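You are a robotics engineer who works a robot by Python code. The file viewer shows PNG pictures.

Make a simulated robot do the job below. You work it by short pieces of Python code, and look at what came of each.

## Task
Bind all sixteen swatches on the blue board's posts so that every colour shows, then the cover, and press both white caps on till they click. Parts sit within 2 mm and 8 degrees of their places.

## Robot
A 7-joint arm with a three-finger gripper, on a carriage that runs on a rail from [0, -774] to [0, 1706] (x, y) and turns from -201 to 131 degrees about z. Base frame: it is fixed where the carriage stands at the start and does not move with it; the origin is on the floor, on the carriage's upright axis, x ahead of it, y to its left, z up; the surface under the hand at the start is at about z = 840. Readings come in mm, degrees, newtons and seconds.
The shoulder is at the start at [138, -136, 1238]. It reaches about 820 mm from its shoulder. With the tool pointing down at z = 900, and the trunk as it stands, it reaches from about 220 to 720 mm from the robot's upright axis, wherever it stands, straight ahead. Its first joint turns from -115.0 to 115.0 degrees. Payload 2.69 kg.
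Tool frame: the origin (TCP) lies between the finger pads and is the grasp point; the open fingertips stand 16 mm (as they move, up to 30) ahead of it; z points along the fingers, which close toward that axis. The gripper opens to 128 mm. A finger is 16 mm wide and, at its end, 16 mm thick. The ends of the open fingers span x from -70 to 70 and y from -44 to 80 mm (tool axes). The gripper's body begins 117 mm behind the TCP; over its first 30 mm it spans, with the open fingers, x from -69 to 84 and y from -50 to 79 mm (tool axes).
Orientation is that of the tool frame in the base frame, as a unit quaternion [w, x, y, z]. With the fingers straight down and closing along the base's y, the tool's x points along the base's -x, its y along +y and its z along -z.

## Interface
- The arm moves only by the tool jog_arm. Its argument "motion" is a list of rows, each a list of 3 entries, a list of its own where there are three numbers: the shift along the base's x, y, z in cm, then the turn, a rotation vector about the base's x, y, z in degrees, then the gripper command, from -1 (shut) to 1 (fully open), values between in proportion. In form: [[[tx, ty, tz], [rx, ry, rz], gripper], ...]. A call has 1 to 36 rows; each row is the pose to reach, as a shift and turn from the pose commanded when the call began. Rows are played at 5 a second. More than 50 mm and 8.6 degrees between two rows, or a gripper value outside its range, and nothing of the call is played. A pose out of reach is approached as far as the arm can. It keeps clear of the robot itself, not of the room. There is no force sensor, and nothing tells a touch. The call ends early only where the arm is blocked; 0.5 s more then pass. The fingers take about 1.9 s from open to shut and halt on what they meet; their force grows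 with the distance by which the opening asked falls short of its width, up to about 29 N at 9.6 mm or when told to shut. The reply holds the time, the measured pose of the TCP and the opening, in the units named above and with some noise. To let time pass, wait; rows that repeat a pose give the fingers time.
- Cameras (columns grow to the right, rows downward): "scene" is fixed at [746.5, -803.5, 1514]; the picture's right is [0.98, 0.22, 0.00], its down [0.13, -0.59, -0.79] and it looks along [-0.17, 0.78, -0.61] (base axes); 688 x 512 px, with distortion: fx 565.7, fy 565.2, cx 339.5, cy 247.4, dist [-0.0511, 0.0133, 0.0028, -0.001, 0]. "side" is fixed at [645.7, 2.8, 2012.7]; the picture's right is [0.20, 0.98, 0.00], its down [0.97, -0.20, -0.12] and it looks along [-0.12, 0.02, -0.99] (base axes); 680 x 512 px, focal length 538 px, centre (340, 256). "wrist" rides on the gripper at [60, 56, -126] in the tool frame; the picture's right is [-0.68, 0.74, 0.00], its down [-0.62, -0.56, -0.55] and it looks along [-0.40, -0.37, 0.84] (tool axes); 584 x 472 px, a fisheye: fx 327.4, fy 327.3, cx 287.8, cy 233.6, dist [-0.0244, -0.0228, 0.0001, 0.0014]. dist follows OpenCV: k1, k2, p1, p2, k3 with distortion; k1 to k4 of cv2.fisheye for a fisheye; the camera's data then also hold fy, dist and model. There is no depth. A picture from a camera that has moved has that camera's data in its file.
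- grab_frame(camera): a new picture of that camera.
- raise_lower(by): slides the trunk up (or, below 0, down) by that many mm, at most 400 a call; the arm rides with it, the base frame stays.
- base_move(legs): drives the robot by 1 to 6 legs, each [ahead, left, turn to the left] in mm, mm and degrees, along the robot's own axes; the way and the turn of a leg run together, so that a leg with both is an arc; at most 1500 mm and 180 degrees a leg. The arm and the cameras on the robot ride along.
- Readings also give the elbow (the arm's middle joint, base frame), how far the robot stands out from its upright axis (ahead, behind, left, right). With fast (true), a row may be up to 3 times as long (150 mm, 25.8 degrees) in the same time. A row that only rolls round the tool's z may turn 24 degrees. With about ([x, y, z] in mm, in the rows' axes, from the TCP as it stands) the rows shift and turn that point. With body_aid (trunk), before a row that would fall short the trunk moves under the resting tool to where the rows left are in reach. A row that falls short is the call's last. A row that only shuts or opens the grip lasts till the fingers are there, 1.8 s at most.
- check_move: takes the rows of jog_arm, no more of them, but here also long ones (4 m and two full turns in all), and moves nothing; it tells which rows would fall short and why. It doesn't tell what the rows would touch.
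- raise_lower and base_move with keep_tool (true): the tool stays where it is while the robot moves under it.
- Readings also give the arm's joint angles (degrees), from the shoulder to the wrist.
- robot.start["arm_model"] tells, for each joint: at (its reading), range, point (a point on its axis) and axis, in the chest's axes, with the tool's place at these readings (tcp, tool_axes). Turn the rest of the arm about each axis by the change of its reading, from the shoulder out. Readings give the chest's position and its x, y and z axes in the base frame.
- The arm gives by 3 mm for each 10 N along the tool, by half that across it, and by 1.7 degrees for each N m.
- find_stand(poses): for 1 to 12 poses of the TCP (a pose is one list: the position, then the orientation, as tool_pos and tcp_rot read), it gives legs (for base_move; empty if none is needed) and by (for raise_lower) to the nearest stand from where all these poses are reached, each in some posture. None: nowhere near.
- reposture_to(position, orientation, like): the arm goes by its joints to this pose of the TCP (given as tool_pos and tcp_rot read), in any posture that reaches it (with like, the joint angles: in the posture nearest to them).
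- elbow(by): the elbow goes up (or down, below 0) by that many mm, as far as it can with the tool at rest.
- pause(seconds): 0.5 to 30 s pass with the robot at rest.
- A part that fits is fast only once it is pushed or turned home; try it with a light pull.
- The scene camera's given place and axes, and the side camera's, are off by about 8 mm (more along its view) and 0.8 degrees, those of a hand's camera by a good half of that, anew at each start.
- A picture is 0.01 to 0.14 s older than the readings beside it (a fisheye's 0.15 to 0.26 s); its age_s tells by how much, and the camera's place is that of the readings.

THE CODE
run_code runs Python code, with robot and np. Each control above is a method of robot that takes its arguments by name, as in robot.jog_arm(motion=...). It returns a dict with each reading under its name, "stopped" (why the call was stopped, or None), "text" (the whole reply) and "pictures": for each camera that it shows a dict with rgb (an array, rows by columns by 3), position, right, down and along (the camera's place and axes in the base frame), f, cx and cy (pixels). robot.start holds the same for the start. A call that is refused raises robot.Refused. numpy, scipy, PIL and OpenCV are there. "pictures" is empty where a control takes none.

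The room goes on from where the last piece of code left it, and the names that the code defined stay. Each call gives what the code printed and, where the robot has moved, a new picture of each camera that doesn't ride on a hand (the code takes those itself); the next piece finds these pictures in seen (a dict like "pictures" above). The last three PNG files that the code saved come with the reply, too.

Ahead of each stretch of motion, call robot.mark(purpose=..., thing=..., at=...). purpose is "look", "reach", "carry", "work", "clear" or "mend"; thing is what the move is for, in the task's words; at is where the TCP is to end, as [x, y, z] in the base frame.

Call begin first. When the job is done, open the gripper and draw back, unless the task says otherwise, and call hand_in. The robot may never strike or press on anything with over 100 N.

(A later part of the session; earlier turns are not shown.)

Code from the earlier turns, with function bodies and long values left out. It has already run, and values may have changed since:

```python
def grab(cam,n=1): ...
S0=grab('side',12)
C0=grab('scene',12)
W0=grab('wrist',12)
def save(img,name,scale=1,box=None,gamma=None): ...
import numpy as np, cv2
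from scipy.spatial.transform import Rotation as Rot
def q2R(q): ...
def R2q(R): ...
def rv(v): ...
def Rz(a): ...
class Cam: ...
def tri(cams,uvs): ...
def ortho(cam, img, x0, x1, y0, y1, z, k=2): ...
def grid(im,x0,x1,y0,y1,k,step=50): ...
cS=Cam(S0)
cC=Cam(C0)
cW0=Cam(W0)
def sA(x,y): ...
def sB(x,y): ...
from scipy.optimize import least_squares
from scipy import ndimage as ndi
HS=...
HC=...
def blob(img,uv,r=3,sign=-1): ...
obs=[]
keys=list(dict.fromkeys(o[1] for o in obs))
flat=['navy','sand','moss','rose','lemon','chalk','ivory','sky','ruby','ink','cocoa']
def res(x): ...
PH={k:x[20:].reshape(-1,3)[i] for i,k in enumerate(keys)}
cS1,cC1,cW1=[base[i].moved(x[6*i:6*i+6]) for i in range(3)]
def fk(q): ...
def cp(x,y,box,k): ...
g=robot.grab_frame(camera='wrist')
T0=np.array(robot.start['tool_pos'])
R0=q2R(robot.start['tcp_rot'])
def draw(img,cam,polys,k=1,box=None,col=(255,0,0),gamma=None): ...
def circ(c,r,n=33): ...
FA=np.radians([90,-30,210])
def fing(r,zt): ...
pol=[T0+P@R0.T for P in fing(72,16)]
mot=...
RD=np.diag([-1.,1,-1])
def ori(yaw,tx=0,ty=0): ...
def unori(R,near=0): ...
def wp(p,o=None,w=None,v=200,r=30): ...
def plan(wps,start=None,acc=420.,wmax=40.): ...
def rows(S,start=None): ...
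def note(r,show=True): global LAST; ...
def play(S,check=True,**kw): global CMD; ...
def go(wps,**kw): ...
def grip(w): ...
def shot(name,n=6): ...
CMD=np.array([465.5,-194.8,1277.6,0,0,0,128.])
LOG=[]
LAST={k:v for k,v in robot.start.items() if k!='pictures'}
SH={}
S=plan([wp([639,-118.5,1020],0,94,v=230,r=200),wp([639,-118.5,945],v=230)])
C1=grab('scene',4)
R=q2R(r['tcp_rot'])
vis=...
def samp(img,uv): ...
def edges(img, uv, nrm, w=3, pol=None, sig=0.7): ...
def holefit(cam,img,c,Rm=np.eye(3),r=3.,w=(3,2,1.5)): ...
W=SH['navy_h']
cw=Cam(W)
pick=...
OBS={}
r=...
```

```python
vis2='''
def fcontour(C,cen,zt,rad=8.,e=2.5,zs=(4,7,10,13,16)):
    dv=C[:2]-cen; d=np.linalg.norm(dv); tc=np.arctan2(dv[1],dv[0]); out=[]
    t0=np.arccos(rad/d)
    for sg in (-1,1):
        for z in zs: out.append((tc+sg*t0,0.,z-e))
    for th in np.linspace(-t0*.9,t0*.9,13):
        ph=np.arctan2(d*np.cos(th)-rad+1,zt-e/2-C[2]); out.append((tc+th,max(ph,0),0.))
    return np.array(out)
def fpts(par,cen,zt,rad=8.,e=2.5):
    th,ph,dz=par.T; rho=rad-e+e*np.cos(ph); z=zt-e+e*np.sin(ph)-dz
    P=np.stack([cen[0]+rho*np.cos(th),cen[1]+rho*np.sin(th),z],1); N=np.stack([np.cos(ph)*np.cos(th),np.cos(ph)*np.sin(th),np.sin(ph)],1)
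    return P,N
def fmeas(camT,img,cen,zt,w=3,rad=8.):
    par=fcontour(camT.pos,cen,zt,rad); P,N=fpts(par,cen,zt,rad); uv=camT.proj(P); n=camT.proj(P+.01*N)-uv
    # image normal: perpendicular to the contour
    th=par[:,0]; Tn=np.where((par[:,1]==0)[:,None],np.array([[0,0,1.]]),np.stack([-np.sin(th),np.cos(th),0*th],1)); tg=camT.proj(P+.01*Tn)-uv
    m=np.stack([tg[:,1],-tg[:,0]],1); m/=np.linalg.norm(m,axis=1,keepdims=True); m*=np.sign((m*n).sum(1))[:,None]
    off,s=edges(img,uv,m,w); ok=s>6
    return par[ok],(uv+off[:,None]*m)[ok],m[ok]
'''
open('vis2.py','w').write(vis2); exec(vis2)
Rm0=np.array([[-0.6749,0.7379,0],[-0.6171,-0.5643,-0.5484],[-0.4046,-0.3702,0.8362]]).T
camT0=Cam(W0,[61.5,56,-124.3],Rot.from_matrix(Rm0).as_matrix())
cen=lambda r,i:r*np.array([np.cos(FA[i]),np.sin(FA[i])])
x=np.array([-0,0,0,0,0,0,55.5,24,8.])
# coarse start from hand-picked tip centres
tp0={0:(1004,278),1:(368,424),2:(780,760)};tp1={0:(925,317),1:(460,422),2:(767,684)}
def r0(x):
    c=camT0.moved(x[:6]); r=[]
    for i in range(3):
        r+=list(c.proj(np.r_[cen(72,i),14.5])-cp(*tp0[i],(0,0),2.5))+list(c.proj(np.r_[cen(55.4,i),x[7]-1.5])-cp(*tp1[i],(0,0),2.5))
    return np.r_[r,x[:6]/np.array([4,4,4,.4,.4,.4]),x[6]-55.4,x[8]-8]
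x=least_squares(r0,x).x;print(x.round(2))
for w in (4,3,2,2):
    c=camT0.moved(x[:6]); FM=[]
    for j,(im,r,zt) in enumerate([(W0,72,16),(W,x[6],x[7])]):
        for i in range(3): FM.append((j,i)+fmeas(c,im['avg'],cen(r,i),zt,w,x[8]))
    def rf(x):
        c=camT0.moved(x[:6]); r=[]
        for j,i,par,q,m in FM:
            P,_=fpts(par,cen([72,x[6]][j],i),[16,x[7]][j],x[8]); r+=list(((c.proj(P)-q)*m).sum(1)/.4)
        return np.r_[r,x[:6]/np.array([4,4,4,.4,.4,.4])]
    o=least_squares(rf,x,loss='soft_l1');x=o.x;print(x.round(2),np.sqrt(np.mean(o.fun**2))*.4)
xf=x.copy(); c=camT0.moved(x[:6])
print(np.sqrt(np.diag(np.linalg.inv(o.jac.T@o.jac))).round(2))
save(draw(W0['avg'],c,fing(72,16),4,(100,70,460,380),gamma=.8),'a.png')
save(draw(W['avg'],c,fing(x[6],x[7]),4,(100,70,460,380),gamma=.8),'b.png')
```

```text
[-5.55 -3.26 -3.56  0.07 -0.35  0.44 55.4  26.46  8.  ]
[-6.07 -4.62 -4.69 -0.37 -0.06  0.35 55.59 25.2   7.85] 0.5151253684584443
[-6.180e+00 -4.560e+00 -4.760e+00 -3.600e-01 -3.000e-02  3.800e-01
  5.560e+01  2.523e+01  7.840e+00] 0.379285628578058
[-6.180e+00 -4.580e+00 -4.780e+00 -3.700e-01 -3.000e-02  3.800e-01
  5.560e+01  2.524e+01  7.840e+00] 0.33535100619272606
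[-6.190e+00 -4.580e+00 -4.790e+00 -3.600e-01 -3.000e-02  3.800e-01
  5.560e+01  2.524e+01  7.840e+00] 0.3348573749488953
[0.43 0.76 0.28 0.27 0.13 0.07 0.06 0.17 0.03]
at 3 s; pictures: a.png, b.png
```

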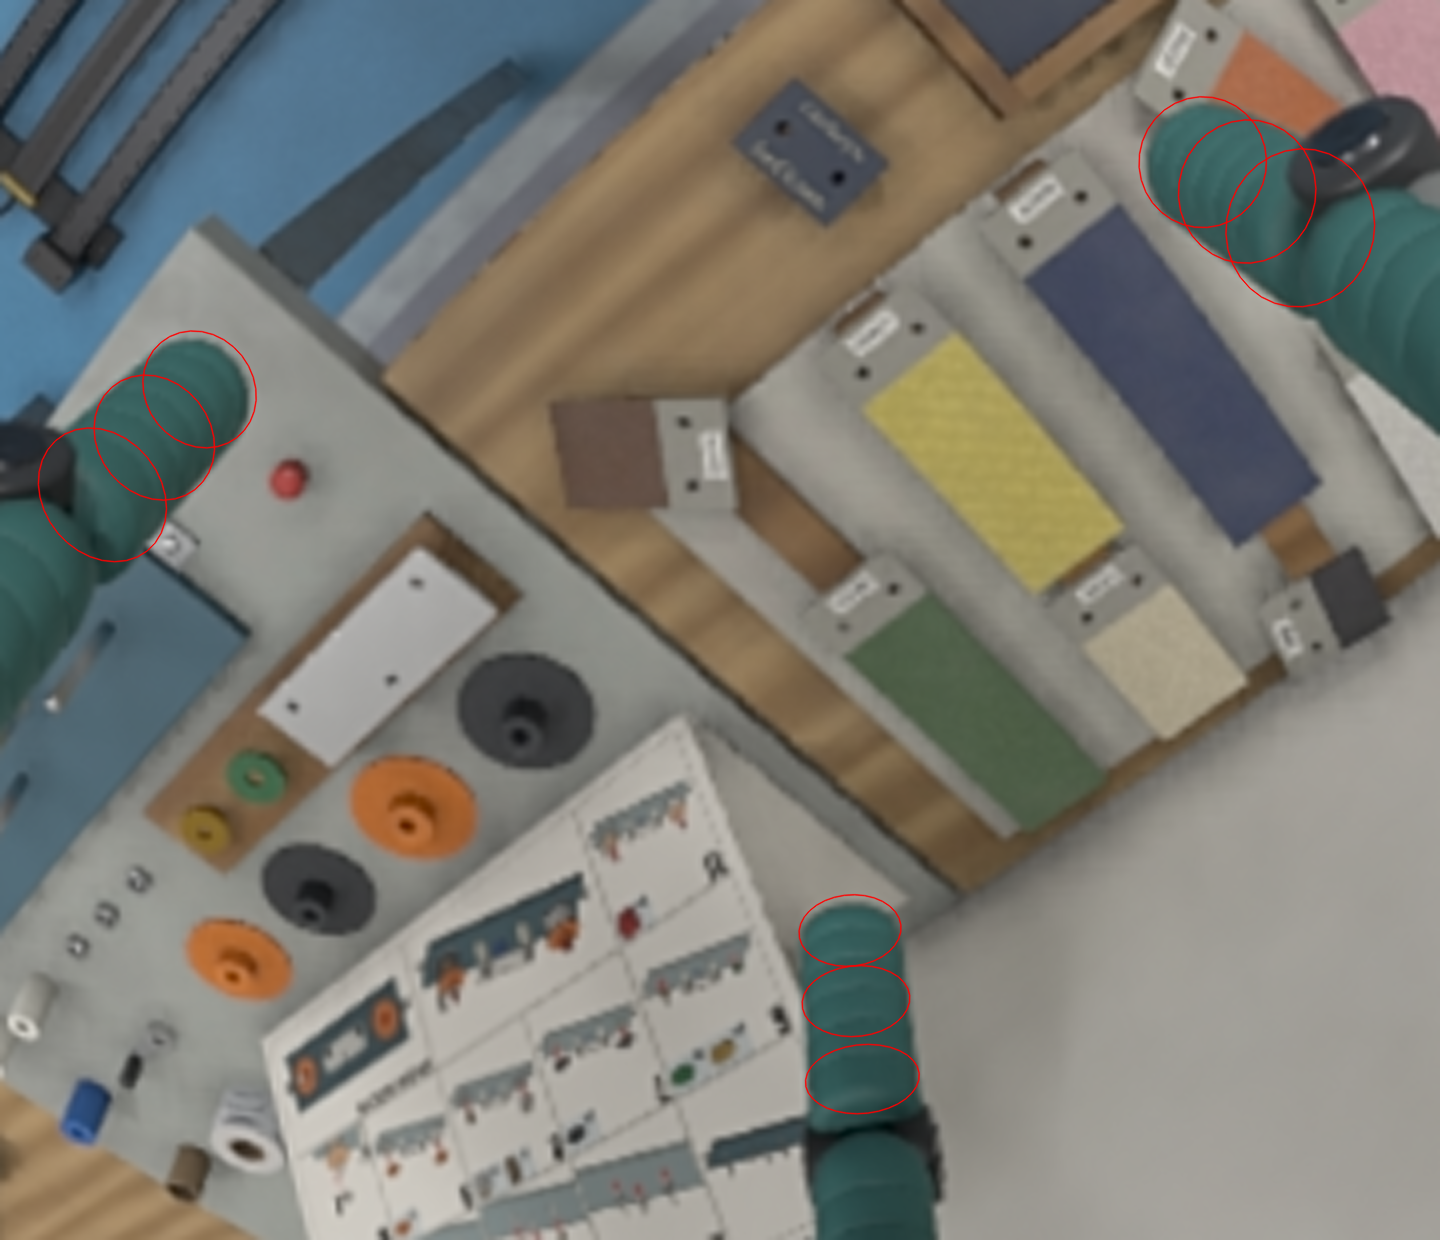

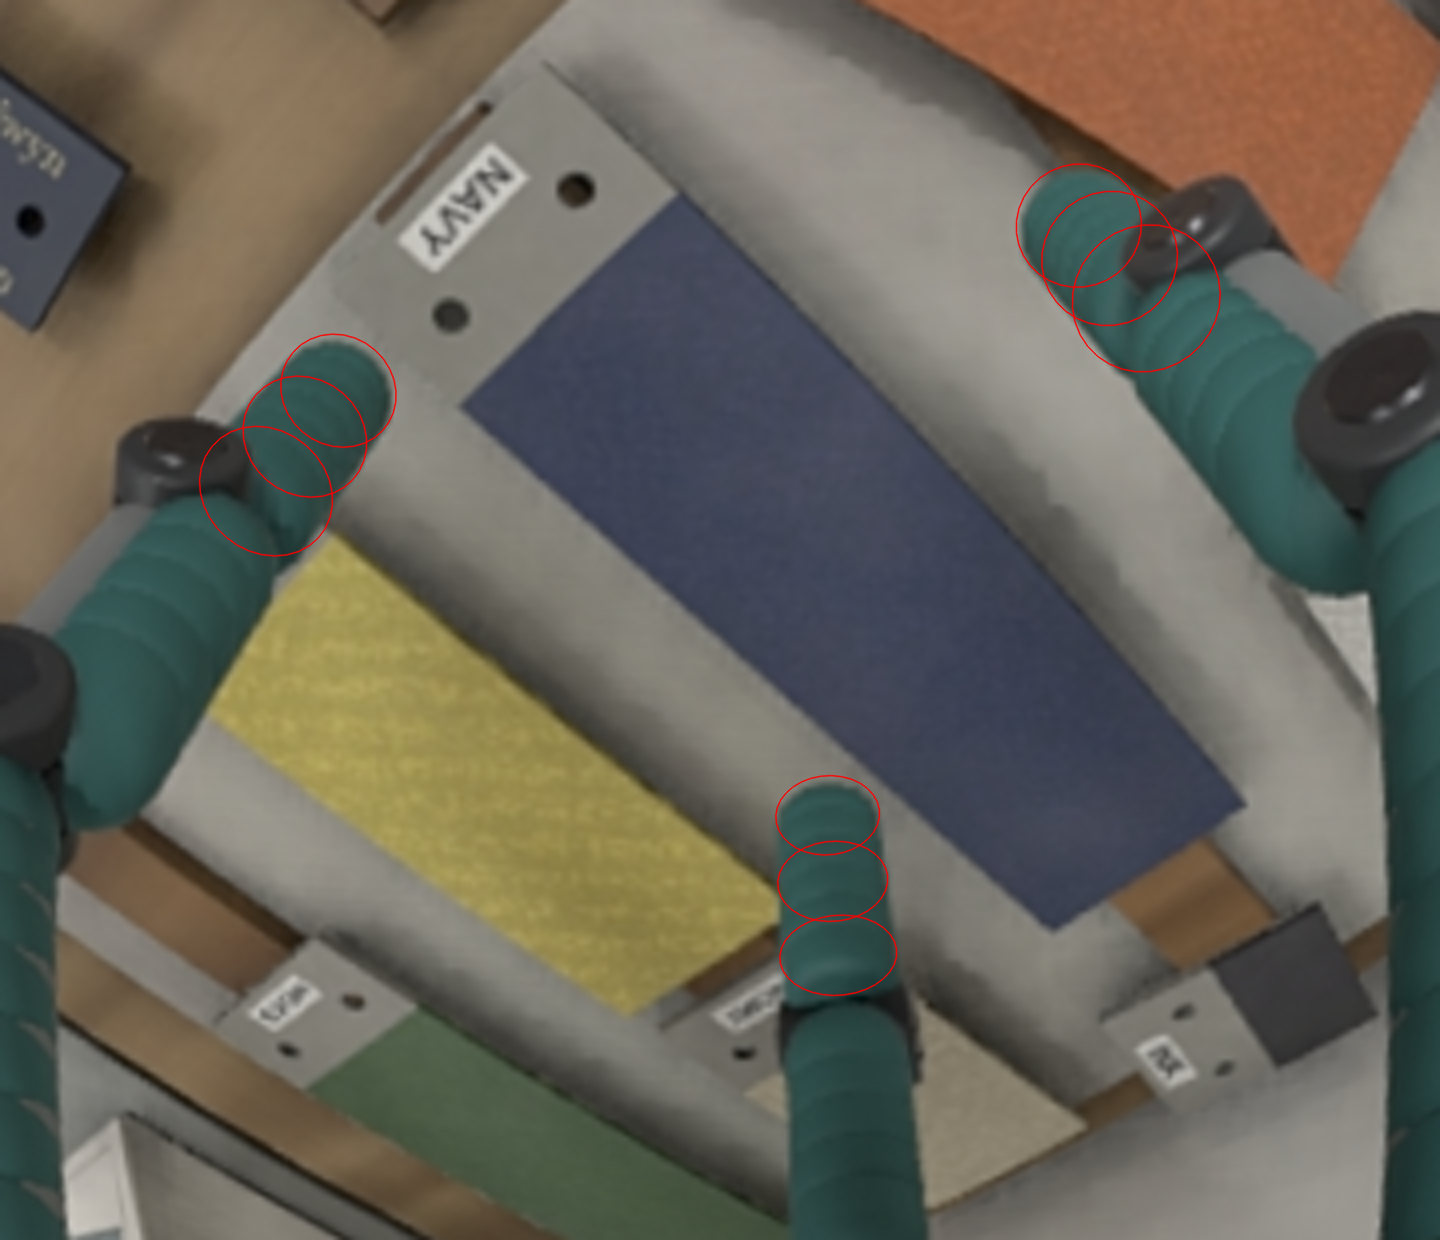

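```python
def toolpose(p):
    c=Cam(p); R=c.R@camT0.R.T; return c.pos-R@camT0.pos,R
def wcam(p,he,d=None):
    t,R=toolpose(p); ct=camT0.moved(he)
    if d is not None: t=t+d[:3]; R=rv(d[3:])@R
    return Cam(p,t+R@ct.pos,R@ct.R)
OBS.pop(('cover',0)); OBS[('cover',0)]=blob(W['avg'],cp(199,258,(0,0),2.5),4)
obs2=[o_ for o_ in obs if not(o_[0]==1 and o_[1][0]=='slate')]+[(3,k,u) for k,u in OBS.items()]
obs2+=[(1,('slate',j),cC.proj([380+(r_+.5)/1.5,-460+(c_+.5)/1.5,860])) for j,(c_,r_) in enumerate(HC['slate'])]
ki={k:i for i,k in enumerate(keys)}
OI=[(np.array([ki[o_[1]] for o_ in obs2 if o_[0]==ci]),np.array([o_[2] for o_ in obs2 if o_[0]==ci])) for ci in range(4)]
def res(x):
    he=x[12:21]; cams=[cS.moved(x[:6]),cC.moved(x[6:12]),wcam(W0,he[:6],x[21:27]),wcam(W,he[:6],x[27:33])]; P=x[35:].reshape(-1,3); r=[]
    for ci in range(4): r+=list(((cams[ci].proj(P[OI[ci][0]])-OI[ci][1])/.2).ravel())
    r+=list(x[:12]/np.array([6,6,8,.5,.5,.5]*2))+list(x[21:33]/np.array([.7,.7,.7,.1,.1,.1]*2))+list(rf(he)*.6)
    for n in HS:
        a,b=P[ki[(n,0)]],P[ki[(n,1)]]; r.append((np.linalg.norm(a-b)-x[34])/.1)
        if n in flat: r+=[(a[2]-x[33])/.1,(b[2]-x[33])/.1]
    return np.array(r)
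o=least_squares(res,np.r_[np.zeros(12),xf,np.zeros(12),853,32,np.array([PH[k] for k in keys]).ravel()],loss='soft_l1')
x=o.x;np.set_printoptions(suppress=True,linewidth=150)
print(x[:12].reshape(2,6).round(2),x[12:21].round(2),x[21:33].reshape(2,6).round(2),x[33:35],np.sqrt(np.mean(o.fun**2)))
print(np.sqrt(np.diag(np.linalg.inv(o.jac.T@o.jac)))[:35].round(2))
PH={k:x[35:].reshape(-1,3)[i] for i,k in enumerate(keys)}
for k,v in PH.items(): print(k,v.round(1))
cS1,cC1=cS.moved(x[:6]),cC.moved(x[6:12]); HE=x[12:18].copy(); camT=camT0.moved(HE); ZR=x[33]
for p in (W0,W):
    t,R=toolpose(p); print(t.round(1),unori(R).round(2),p['cmd'].round(1))
t,R=toolpose(W)
save(draw(C1['avg'],cC1,[t+P@R.T for P in fing(x[18],x[19])],9,(300,190,430,320),gamma=.8),'a.png')
t,R=toolpose(W0)
save(draw(C0['avg'],cC1,[t+P@R.T for P in fing(72,16)],6,(100,0,300,130),gamma=.8),'b.png')
```

```text
[[ 0.97 -2.73  3.03 -0.28 -0.47  0.28]
 [ 0.08 -2.07 -7.42  0.43  0.35 -0.59]] [-6.07 -4.75 -4.8  -0.42 -0.07  0.36 55.6  25.23  7.84] [[ 0.14  0.23  0.05  0.   -0.06 -0.02]
 [-0.15 -0.16 -0.03 -0.    0.05  0.04]] [856.70649557  32.17452132] 0.49616984248534646
[4.08 3.42 2.24 0.17 0.2  0.09 1.75 1.94 1.45 0.05 0.08 0.09 0.27 0.26 0.25 0.09 0.09 0.05 0.09 0.26 0.05 0.63 0.63 0.66 0.08 0.09 0.08 0.63 0.62
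 0.67 0.08 0.09 0.08 1.14 0.13]
('navy', 0) [ 598.  -151.2  856.7]
('navy', 1) [ 597.9 -119.   856.7]
('sand', 0) [683.3 225.6 856.7]
('sand', 1) [683.2 257.7 856.7]
('moss', 0) [ 692.8 -339.6  856.7]
('moss', 1) [ 692.9 -307.4  856.7]
('rose', 0) [598.2  37.  856.7]
('rose', 1) [598.1  69.2 856.7]
('slate', 0) [685.1 387.4 850.7]
('slate', 1) [704.3 412.9 846.9]
('lemon', 0) [ 597.8 -245.3  856.7]
('lemon', 1) [ 597.8 -213.2  856.7]
('plum', 0) [492.5 251.8 844.6]
('plum', 1) [524.3 246.9 845. ]
('chalk', 0) [743.2 -57.4 856.7]
('chalk', 1) [743.1 -25.2 856.7]
('rust', 0) [587.2 -56.1 862.2]
('rust', 1) [576.8 -26.2 856.3]
('lagoon', 0) [867.1 116.9 851.8]
('lagoon', 1) [866.3 147.5 861.8]
('ivory', 0) [ 773.1 -245.5  856.7]
('ivory', 1) [ 773.1 -213.3  856.7]
('ruby', 0) [593.2 381.1 856.7]
('ruby', 1) [625.4 381.8 856.7]
('sky', 0) [793.2  37.3 856.7]
('sky', 1) [793.4  69.5 856.7]
('cocoa', 0) [ 560.2 -320.5  856.7]
('cocoa', 1) [ 585.9 -339.8  856.7]
('mint', 0) [639.9 165.9 855.7]
('mint', 1) [664.8 185.9 852.4]
('ink', 0) [ 845.3 -155.3  856.7]
('ink', 1) [ 877.3 -159.3  856.7]
('cover', 0) [ 490.9 -196.7  856.1]
('cover', 1) [ 523.  -193.7  855.3]
('postA_top', 0) [489.8 106.6 927.4]
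('postB_top', 0) [522.1 106.2 928.1]
('cap', 0) [532.2 188.5 851.8]
[ 465.2 -194.8 1277.3] [-0.06  0.   -0.02] [ 465.5 -194.8 1277.6    0.     0.     0.   128. ]
[ 637.7 -117.5  944.7] [-0.35  0.23 -0.11] [ 639.  -118.5  945.     0.     0.     0.    94. ]
at 3 s; pictures: a.png, b.png
```

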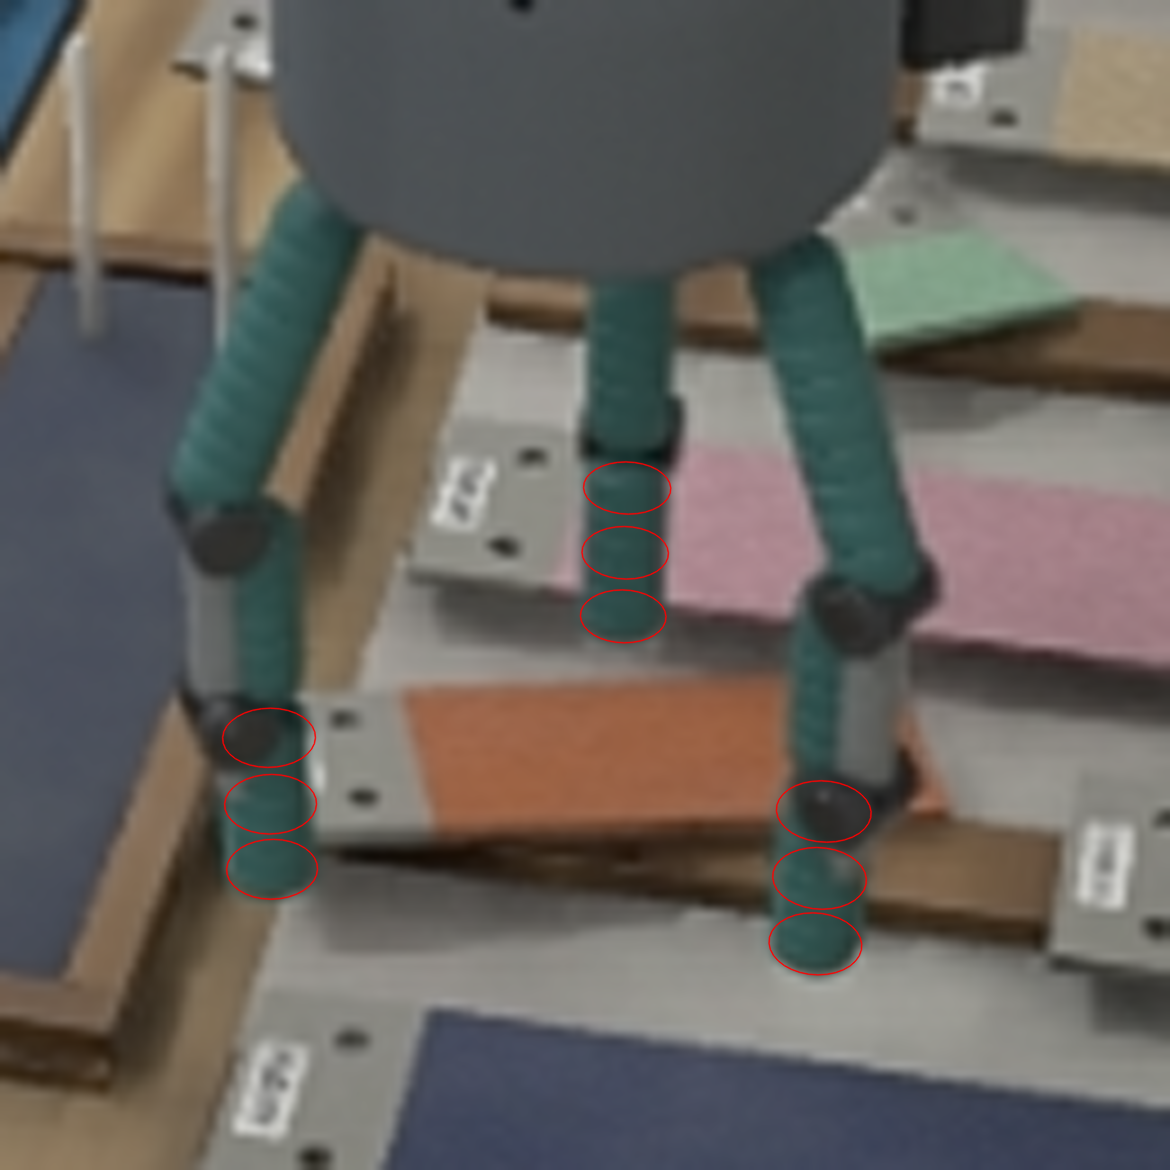

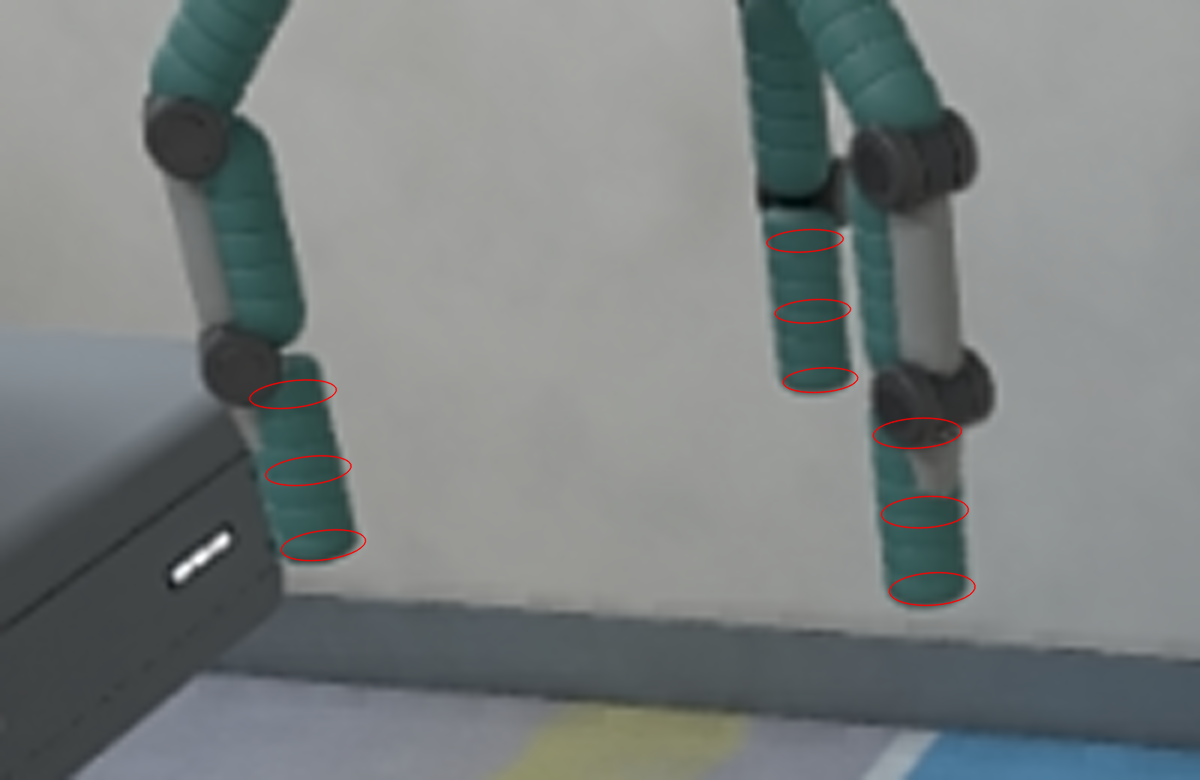

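```python
vis3='''
def ztip(r): return 30-(70-np.sqrt(70**2-(r-30)**2))
def fspheres(r):
    out=[]; rr=np.broadcast_to(r,3)
    for i,a in enumerate(FA):
        r=rr[i]; zt=ztip(r); u=np.array([np.cos(a),np.sin(a),0]); v=np.array([-np.sin(a),np.cos(a),0]); ez=np.array([0,0,1.])
        for z in np.arange(4,36,4): out.append((u*r+ez*(zt-z),8.7))
        for s in (-5,5): out+= [(u*(r+9)+ez*(zt-34)+v*s,9.5),(u*(r+11)+ez*(zt-72)+v*s,10)]
        for z in np.arange(40,72,5): out+=[(u*(r+1)+ez*(zt-z),9.5),(u*(r+9)+ez*(zt-z),8)]
        a0=u*(r+9)+ez*(zt-74); a1=u*38+ez*(-112)
        for t in np.linspace(0,1,12): out.append((a0*(1-t)+a1*t,10))
    return np.array([o[0] for o in out]),np.array([o[1] for o in out])
def occluded(C,P,sph,marg=1.):
    c,r=sph; d=P-C; L=np.linalg.norm(d,axis=1); d=d/L[:,None]; v=c-C; t=d@v.T; dist=np.sqrt(np.maximum((v*v).sum(1)[None]-t*t,0))
    return ((dist<r[None]+marg)&(t<L[:,None]+4)&(t>0)).any(1)
GEO=dict(W=56.,t=4.,head=20.,b=-12.5,l0=7.3,l1=16.6,lw=12.2,hr=3.2,hs=16.)
def swmodel(L,C,G=None,step=2.5,cover=False):
    G=G or GEO; P=[];T=[];N=[];pol=[];kind=[]
    def line(a,b,n,p,k,st=step):
        a=np.array(a,float);b=np.array(b,float);l=np.linalg.norm(b-a);m=max(2,int((l-3)/st))
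        for s in np.linspace(1.5/l,1-1.5/l,m): P.append(a+(b-a)*s);T.append((b-a)/l);N.append(n);pol.append(p);kind.append(k)
    h=G['W']/2; x1=G['head']; x0=x1-L; t=G['t']
    for j,s in enumerate((-1,1)):
        for a in np.linspace(0,2*np.pi,20,endpoint=False):
            n=np.array([np.cos(a),np.sin(a),0]);P.append(np.array([0,s*G['hs'],0])+G['hr']*n);T.append([-n[1],n[0],0]);N.append(n);pol.append(1);kind.append('h%d'%j)
        z=-t if s*C[1]>h else 0
        if cover: line([x0,s*h,z],[x1,s*h,z],[0,s,0],0,'s%d'%j)
        else:
            line([x0,s*h,z],[G['b'],s*h,z],[0,s,0],0,'s%d'%j)
            line([G['l0'],s*G['lw'],0],[G['l1'],s*G['lw'],0],[0,s,0],-1,'l%d'%j,1.3)
    z=-t if C[0]<x0 else 0; line([x0,-h,z],[x0,h,z],[-1,0,0],0,'tail')
    if cover:
        z=-t if C[0]>x1 else 0; line([x1,-h,z],[x1,h,z],[1,0,0],0,'head')
    else:
        line([G['b'],-h,0],[G['b'],h,0],[1,0,0],0,'b',1.5)
        line([G['l0'],-G['lw'],0],[G['l0'],G['lw'],0],[-1,0,0],-1,'l2',1.5); line([G['l1'],-G['lw'],0],[G['l1'],G['lw'],0],[1,0,0],-1,'l3',1.5)
    return np.array(P),np.array(T,float),np.array(N,float),np.array(pol),np.array(kind)
def swmeas(cam,img,t,R,L,w,sph=None,G=None,skip=(),cover=False,smin=4):
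    P,T,N,pol,kind=swmodel(L,R.T@(cam.pos-t),G,cover=cover); Pw=t+P@R.T; uv=cam.proj(Pw); tg=cam.proj(Pw+.01*T@R.T)-uv
    m=np.stack([tg[:,1],-tg[:,0]],1); m/=np.linalg.norm(m,axis=1,keepdims=True); m*=np.sign((m*(cam.proj(Pw+.01*N@R.T)-uv)).sum(1))[:,None]
    off=np.zeros(len(P));s=off.copy()
    for p in (-1,0,1):
        i=pol==p
        if i.any(): off[i],s[i]=edges(img,uv[i],m[i],w,None if p==0 else p)
    ok=(s>smin)&~np.isin(kind,skip)
    if sph is not None: ok&=~occluded(cam.pos,Pw,sph)
    return P[ok],(uv+off[:,None]*m)[ok],m[ok],kind[ok]
def swfit(views,t,R,L,ws=(4,2.5,1.5,1.5),prior=(10,10,10,5,5,5),freeL=False,G=None,skip=(),cover=False,verbose=False):
    t0=np.array(t,float);R0=R.copy();x=np.zeros(7);pr=np.r_[prior,5 if freeL else 1e-3]
    for w in ws:
        Lc=L+x[6]; M=[swmeas(c,im,t0+x[:3],rv(x[3:6])@R0,Lc,w,sph,G,skip,cover) for c,im,sph in views]
        def f(x):
            R=rv(x[3:6])@R0; r=[]
            for (c,_,_),(P,q,m,k) in zip(views,M):
                P=P.copy(); P[k=='tail',0]-=L+x[6]-Lc; r.append(((c.proj(t0+x[:3]+P@R.T)-q)*m).sum(1)/.25)
            return np.concatenate(r+[x/pr])
        o=least_squares(f,x,loss='cauchy',f_scale=1.5 if w<3 else 5);x=o.x
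    sd=np.sqrt(np.diag(np.linalg.inv(o.jac.T@o.jac))); kk=np.concatenate([m[3] for m in M]); e=o.fun[:-7]*.25
    if verbose: print({str(k):(int((kk==k).sum()),round(float(np.median(e[kk==k])),2)) for k in np.unique(kk)})
    return t0+x[:3],rv(x[3:6])@R0,L+x[6],np.median(np.abs(e))*1.48,sd
def swpoly(t,R,L,G=None):
    G=G or GEO;h=G['W']/2;x1=G['head'];x0=x1-L
    ln=lambda pts:np.concatenate([np.linspace(a,b,12) for a,b in zip(pts[:-1],pts[1:])])
    out=[ln([[x0,-h,0],[x1,-h,0],[x1,h,0],[x0,h,0],[x0,-h,0]]),circ([0,16,0],G['hr']),circ([0,-16,0],G['hr'])]
    if 'b' in G: out.append(ln([[G['b'],-h,0],[G['b'],h,0]]))
    return [t+P@R.T for P in out]
def swang(R,near=0):
    o=unori(R@RD,near); return o.round(2)
'''
open('vis3.py','w').write(vis3); exec(vis3)
def wview(p,r=None):
    t,R=toolpose(p); r=p['read']['grip_width']/2+8 if r is None else r; c,rad=fspheres(r)
    return wcam(p,HE),p['avg'],(t+c@R.T,rad)
LEN=dict(navy=215,sand=205,moss=195,rose=185,slate=175,lemon=165,plum=155,chalk=145,rust=135,lagoon=125,ivory=115,ruby=105,sky=95,cocoa=85,mint=75,ink=65)
head=dict(navy=180,sand=180,moss=180,rose=180,slate=143,lemon=180,plum=-98,chalk=180,rust=-160,lagoon=0,ivory=180,ruby=90,sky=180,cocoa=53,mint=129,ink=-97)
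SW={}
for n in LEN:
    a,b=PH[(n,0)],PH[(n,1)]; ey=(b-a)/np.linalg.norm(b-a); hx=Rz(head[n])[:,0]
    if n=='plum': hx=hx+[0,0,-.13]
    if n=='slate': hx=hx+[0,0,-.13]
    if n=='mint': hx=hx+[0,0,-.2]
    ex=hx-ey*(hx@ey); ex/=np.linalg.norm(ex)
    if np.cross(ex,ey)[2]<0: ey=-ey
    R=np.stack([ex,ey,np.cross(ex,ey)],1)
    vs=[(cS1,S0['avg'],None)]+([(cC1,C0['avg'],None)] if n!='moss' else [])
    t,R,L,e,sd=swfit(vs,(a+b)/2,R,LEN[n],ws=(2.5,2,1.5,1.2),freeL=True,prior=(1,1,1,8,8,4),skip=('h0','h1'))
    SW[n]=(t,R); print(n,t.round(1),swang(R,head[n]),round(L,1),round(e,2))
t,R=SW['navy']
t,R,L,e,sd=swfit([wview(W)],t,R,215,freeL=True,verbose=True); print(t.round(2),swang(R,180),L,e,sd.round(2))
save(draw(W['avg'],wcam(W,HE),swpoly(t,R,L),4,(100,70,460,380),gamma=.8),'a.png')
save(draw(S0['avg'],cS1,sum([swpoly(*SW[n],LEN[n]) for n in LEN],[]),3.7,(140,190,560,470),gamma=.8),'b.png')
save(draw(C0['avg'],cC1,sum([swpoly(*SW[n],LEN[n]) for n in LEN],[]),4.5,(230,145,530,460),gamma=.8),'c.png')
```

```text
navy [ 598.2 -134.7  858.5] [180.    -4.77  -0.09] 215.3 0.19
sand [683.2 241.3 858.4] [179.92  -3.24  -0.29] 205.5 0.2
moss [ 692.9 -322.6  857. ] [180.11  -6.79  -0.41] 195.6 0.24
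rose [598.1  53.  858.6] [180.08  -3.31  -0.01] 185.4 0.19
slate [694.8 401.  848. ] [143.48 -10.32  -0.37] 174.9 0.39
lemon [ 598.  -229.1  857.8] [180.05  -3.18  -0.18] 165.4 0.21
plum [507.7 249.1 845. ] [-99.     7.7   -5.26] 155.1 0.23
chalk [743.1 -40.8 858.1] [179.86  -3.07  -0.42] 145.5 0.17
rust [581.9 -40.6 859.7] [-161.21  -13.16   -1.88] 134.7 0.21
lagoon [867.1 132.  856.8] [ 1.2  18.45 -0.55] 125.7 0.25
ivory [ 773.  -229.1  857.8] [179.91  -3.    -0.47] 115.5 0.22
ruby [609.3 381.8 856.5] [91.33 -2.48 -0.66] 104.7 0.23
sky [792.9  53.3 858.5] [179.55  -2.62  -0.58] 95.7 0.24
cocoa [ 572.6 -329.7  858. ] [ 52.4    8.61 -11.08] 85.7 0.24
mint [652.4 175.8 854.2] [128.99 -13.51  -0.45] 74.7 0.29
ink [ 861.5 -157.5  857.1] [-97.27  -0.06  -0.15] 65.2 0.19
{'b': (35, -0.11), 'h0': (20, 0.07), 'h1': (20, 0.05), 'l0': (4, 0.21), 'l1': (4, 0.01), 'l2': (14, -0.11), 'l3': (14, 0.25), 's0': (71, -0.05), 's1': (71, -0.04), 'tail': (21, -0.01)}
[ 598.16 -134.81  856.77] [180.04  -0.12  -0.43] 214.3640562515001 0.14447962425403785 [0.03 0.08 0.29 0.28 0.14 0.05 0.43]
at 3 s; pictures: a.png, b.png, c.png
```

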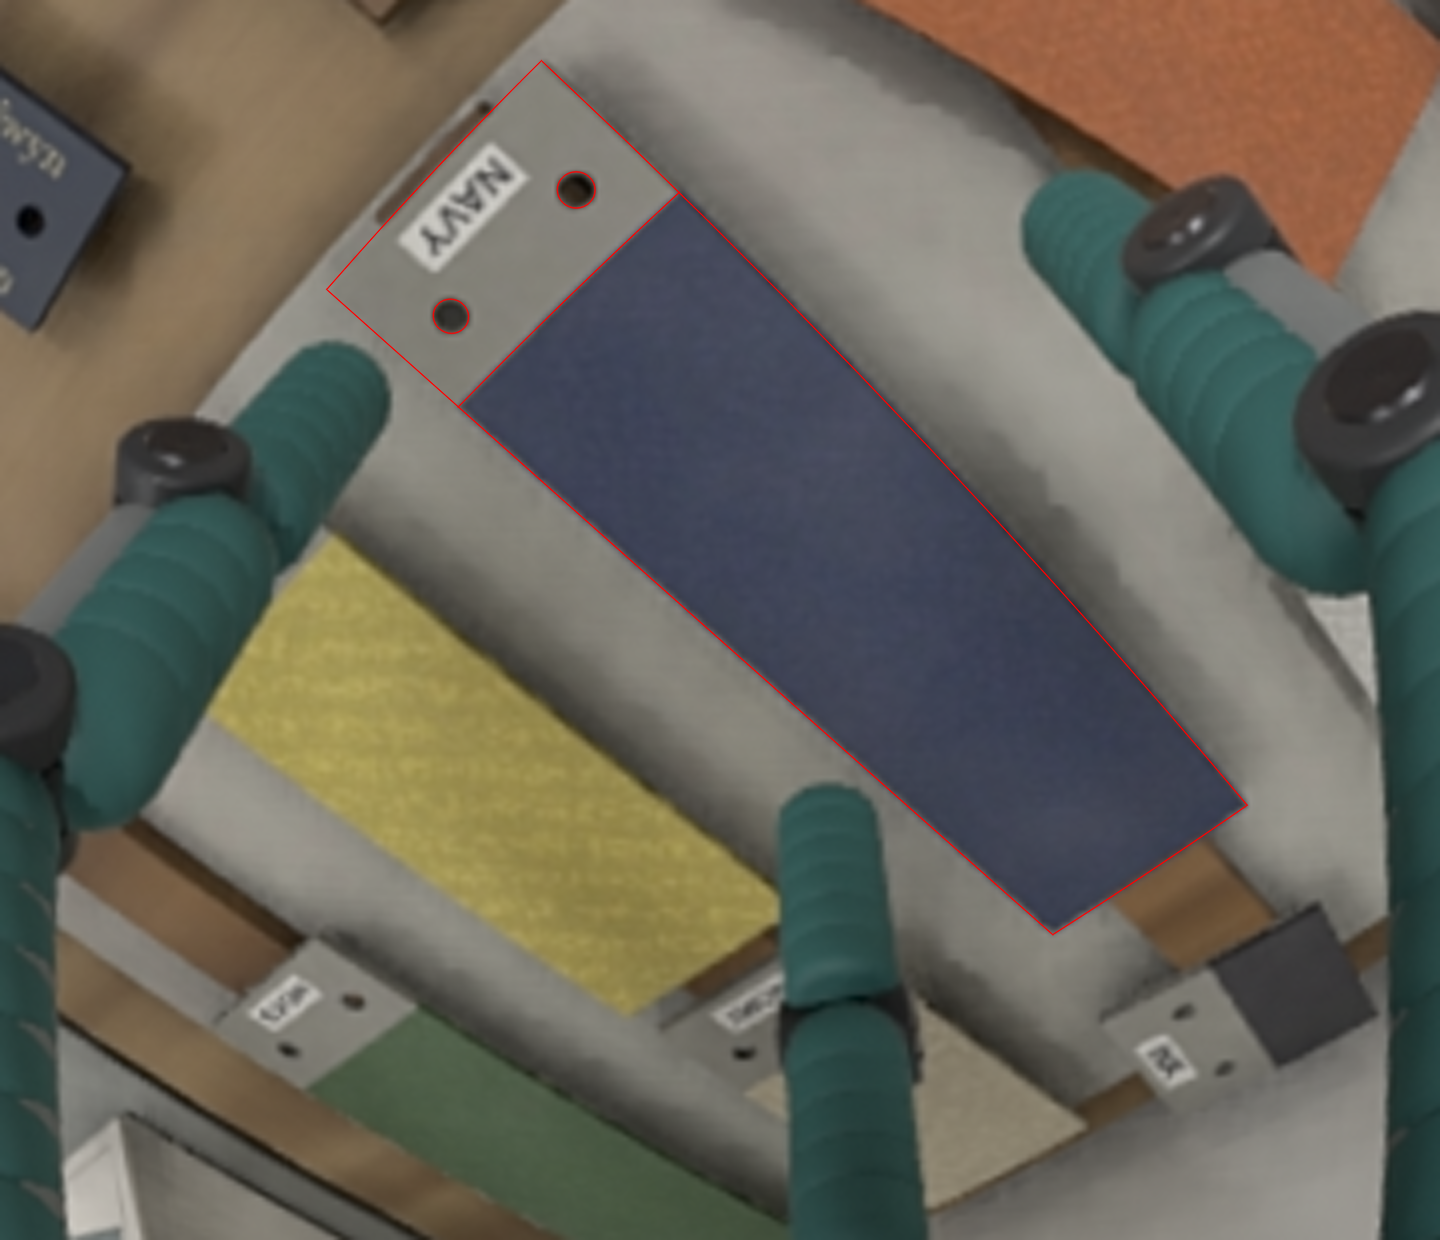

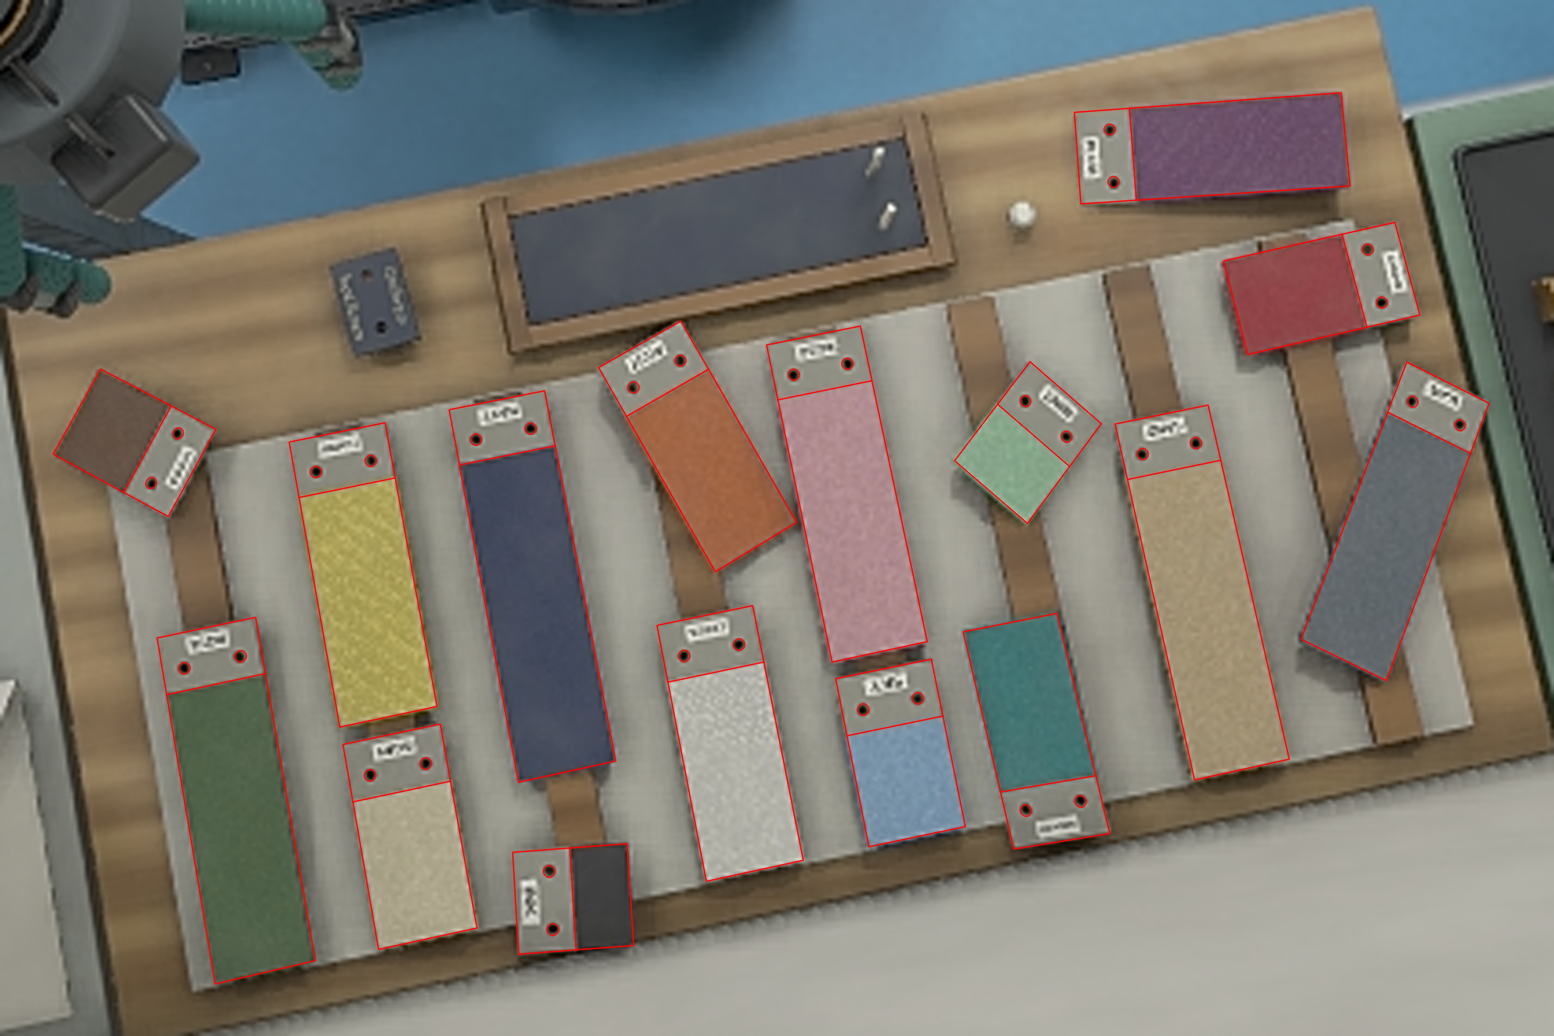

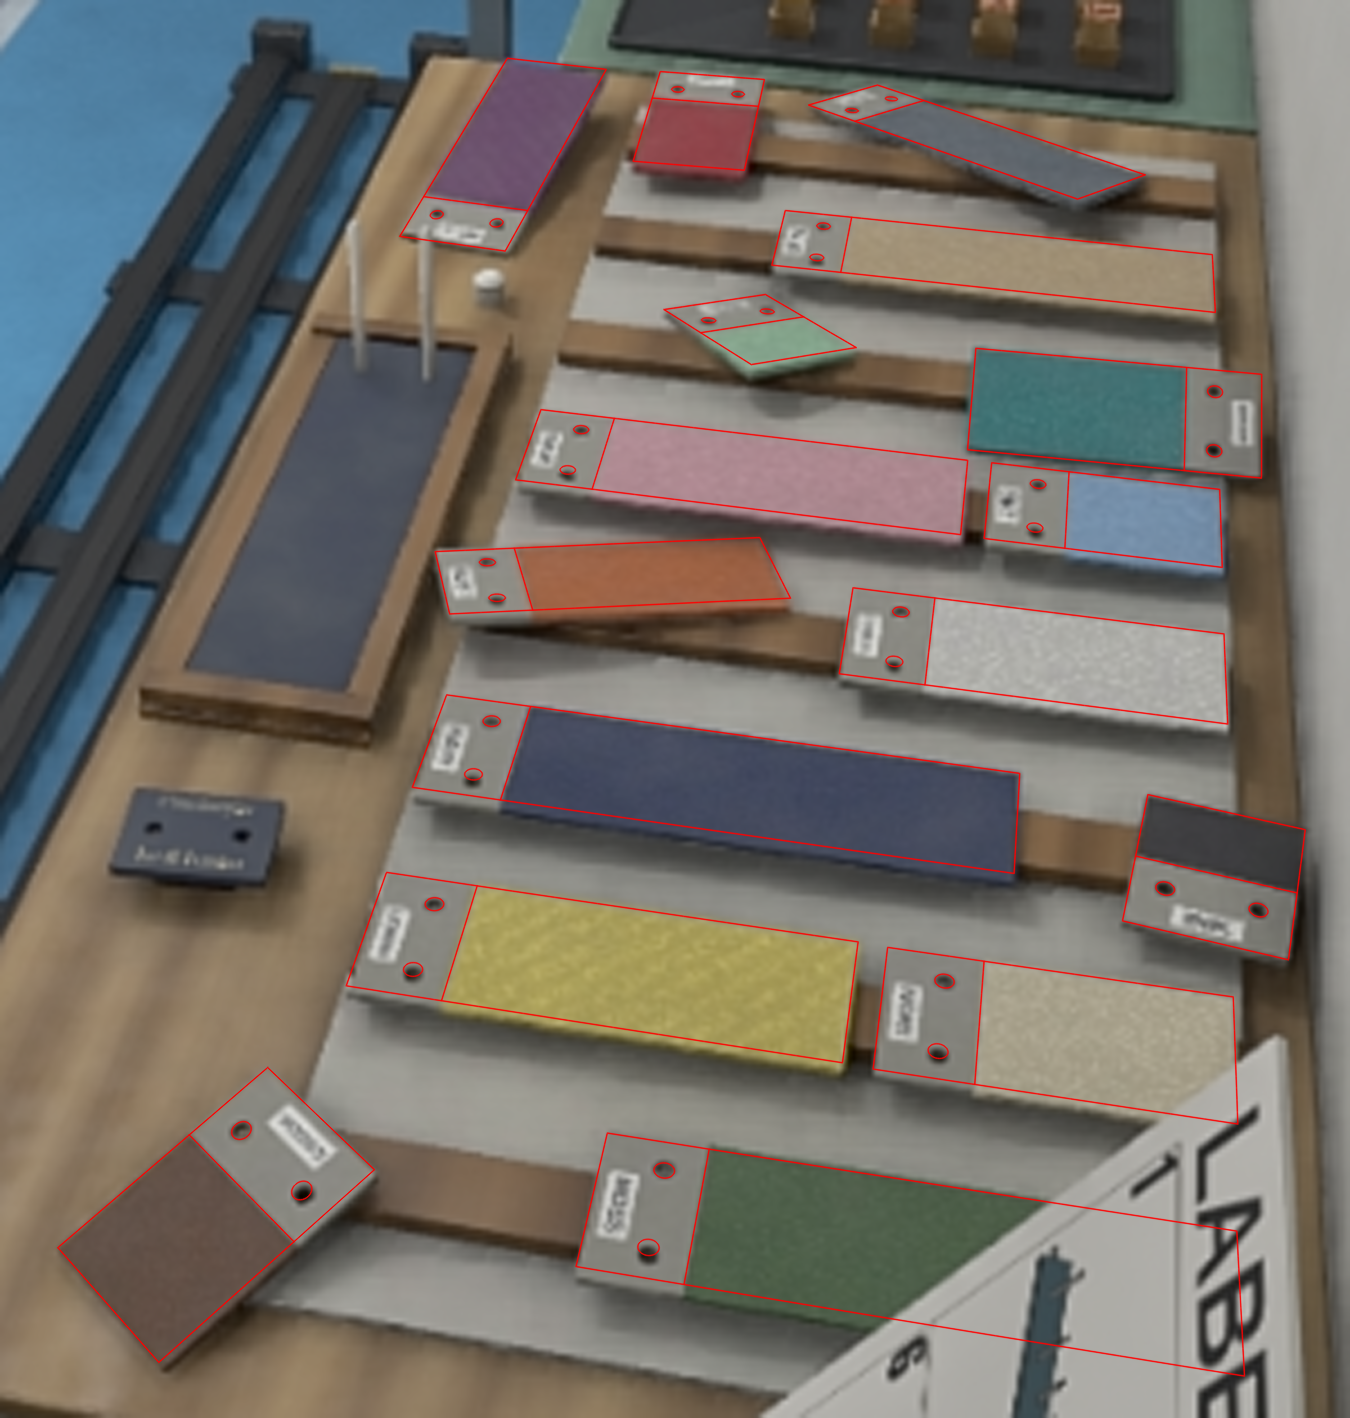

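```python
robot.mark(purpose='reach',thing='navy swatch',at=[644,-123.5,876])
go([wp([644,-123.5,915],0,94,v=120,r=20),wp([644,-123.5,875.8],v=70)])
W=shot('navy_d',3); t,R=toolpose(W); print(t.round(1),unori(R).round(2))
ts,Rs,L,e,sd=swfit([wview(W)],[598.16,-134.81,856.8],Rz(180),215,verbose=True); print(ts.round(2),swang(Rs,180),e,'in tool',(R.T@(ts-t)).round(2))
save(draw(W['avg'],wcam(W,HE),swpoly(ts,Rs,L),2.5,gamma=.8),'a.png')
```

```text
t 4.4 pos [642.2, -124.3, 883.4] d [-1.8 -0.8  7.6] do [-0.34 -0.46  0.  ] w 96.4 q [44.6, -43.1, 73.8, 62.3, -13.9, 51.2, -14.3] base [-1.4, -1.5, -0.0] chz 1257.8  
[ 644.2 -123.5  883.5] [-0.54 -0.31 -0.05]
{'b': (35, -0.07), 'h0': (20, -0.03), 'l0': (4, 0.36), 'l1': (2, 0.04), 'l2': (12, 0.09), 'l3': (14, 0.17), 's0': (55, 0.02), 's1': (51, -0.01), 'tail': (11, -0.12)}
[ 599.14 -135.14  857.98] [179.88   0.64  -0.2 ] 0.15259115775799517 in tool [ 44.94 -11.89  25.5 ]
at 4 s; pictures: scene, side, a.png
```

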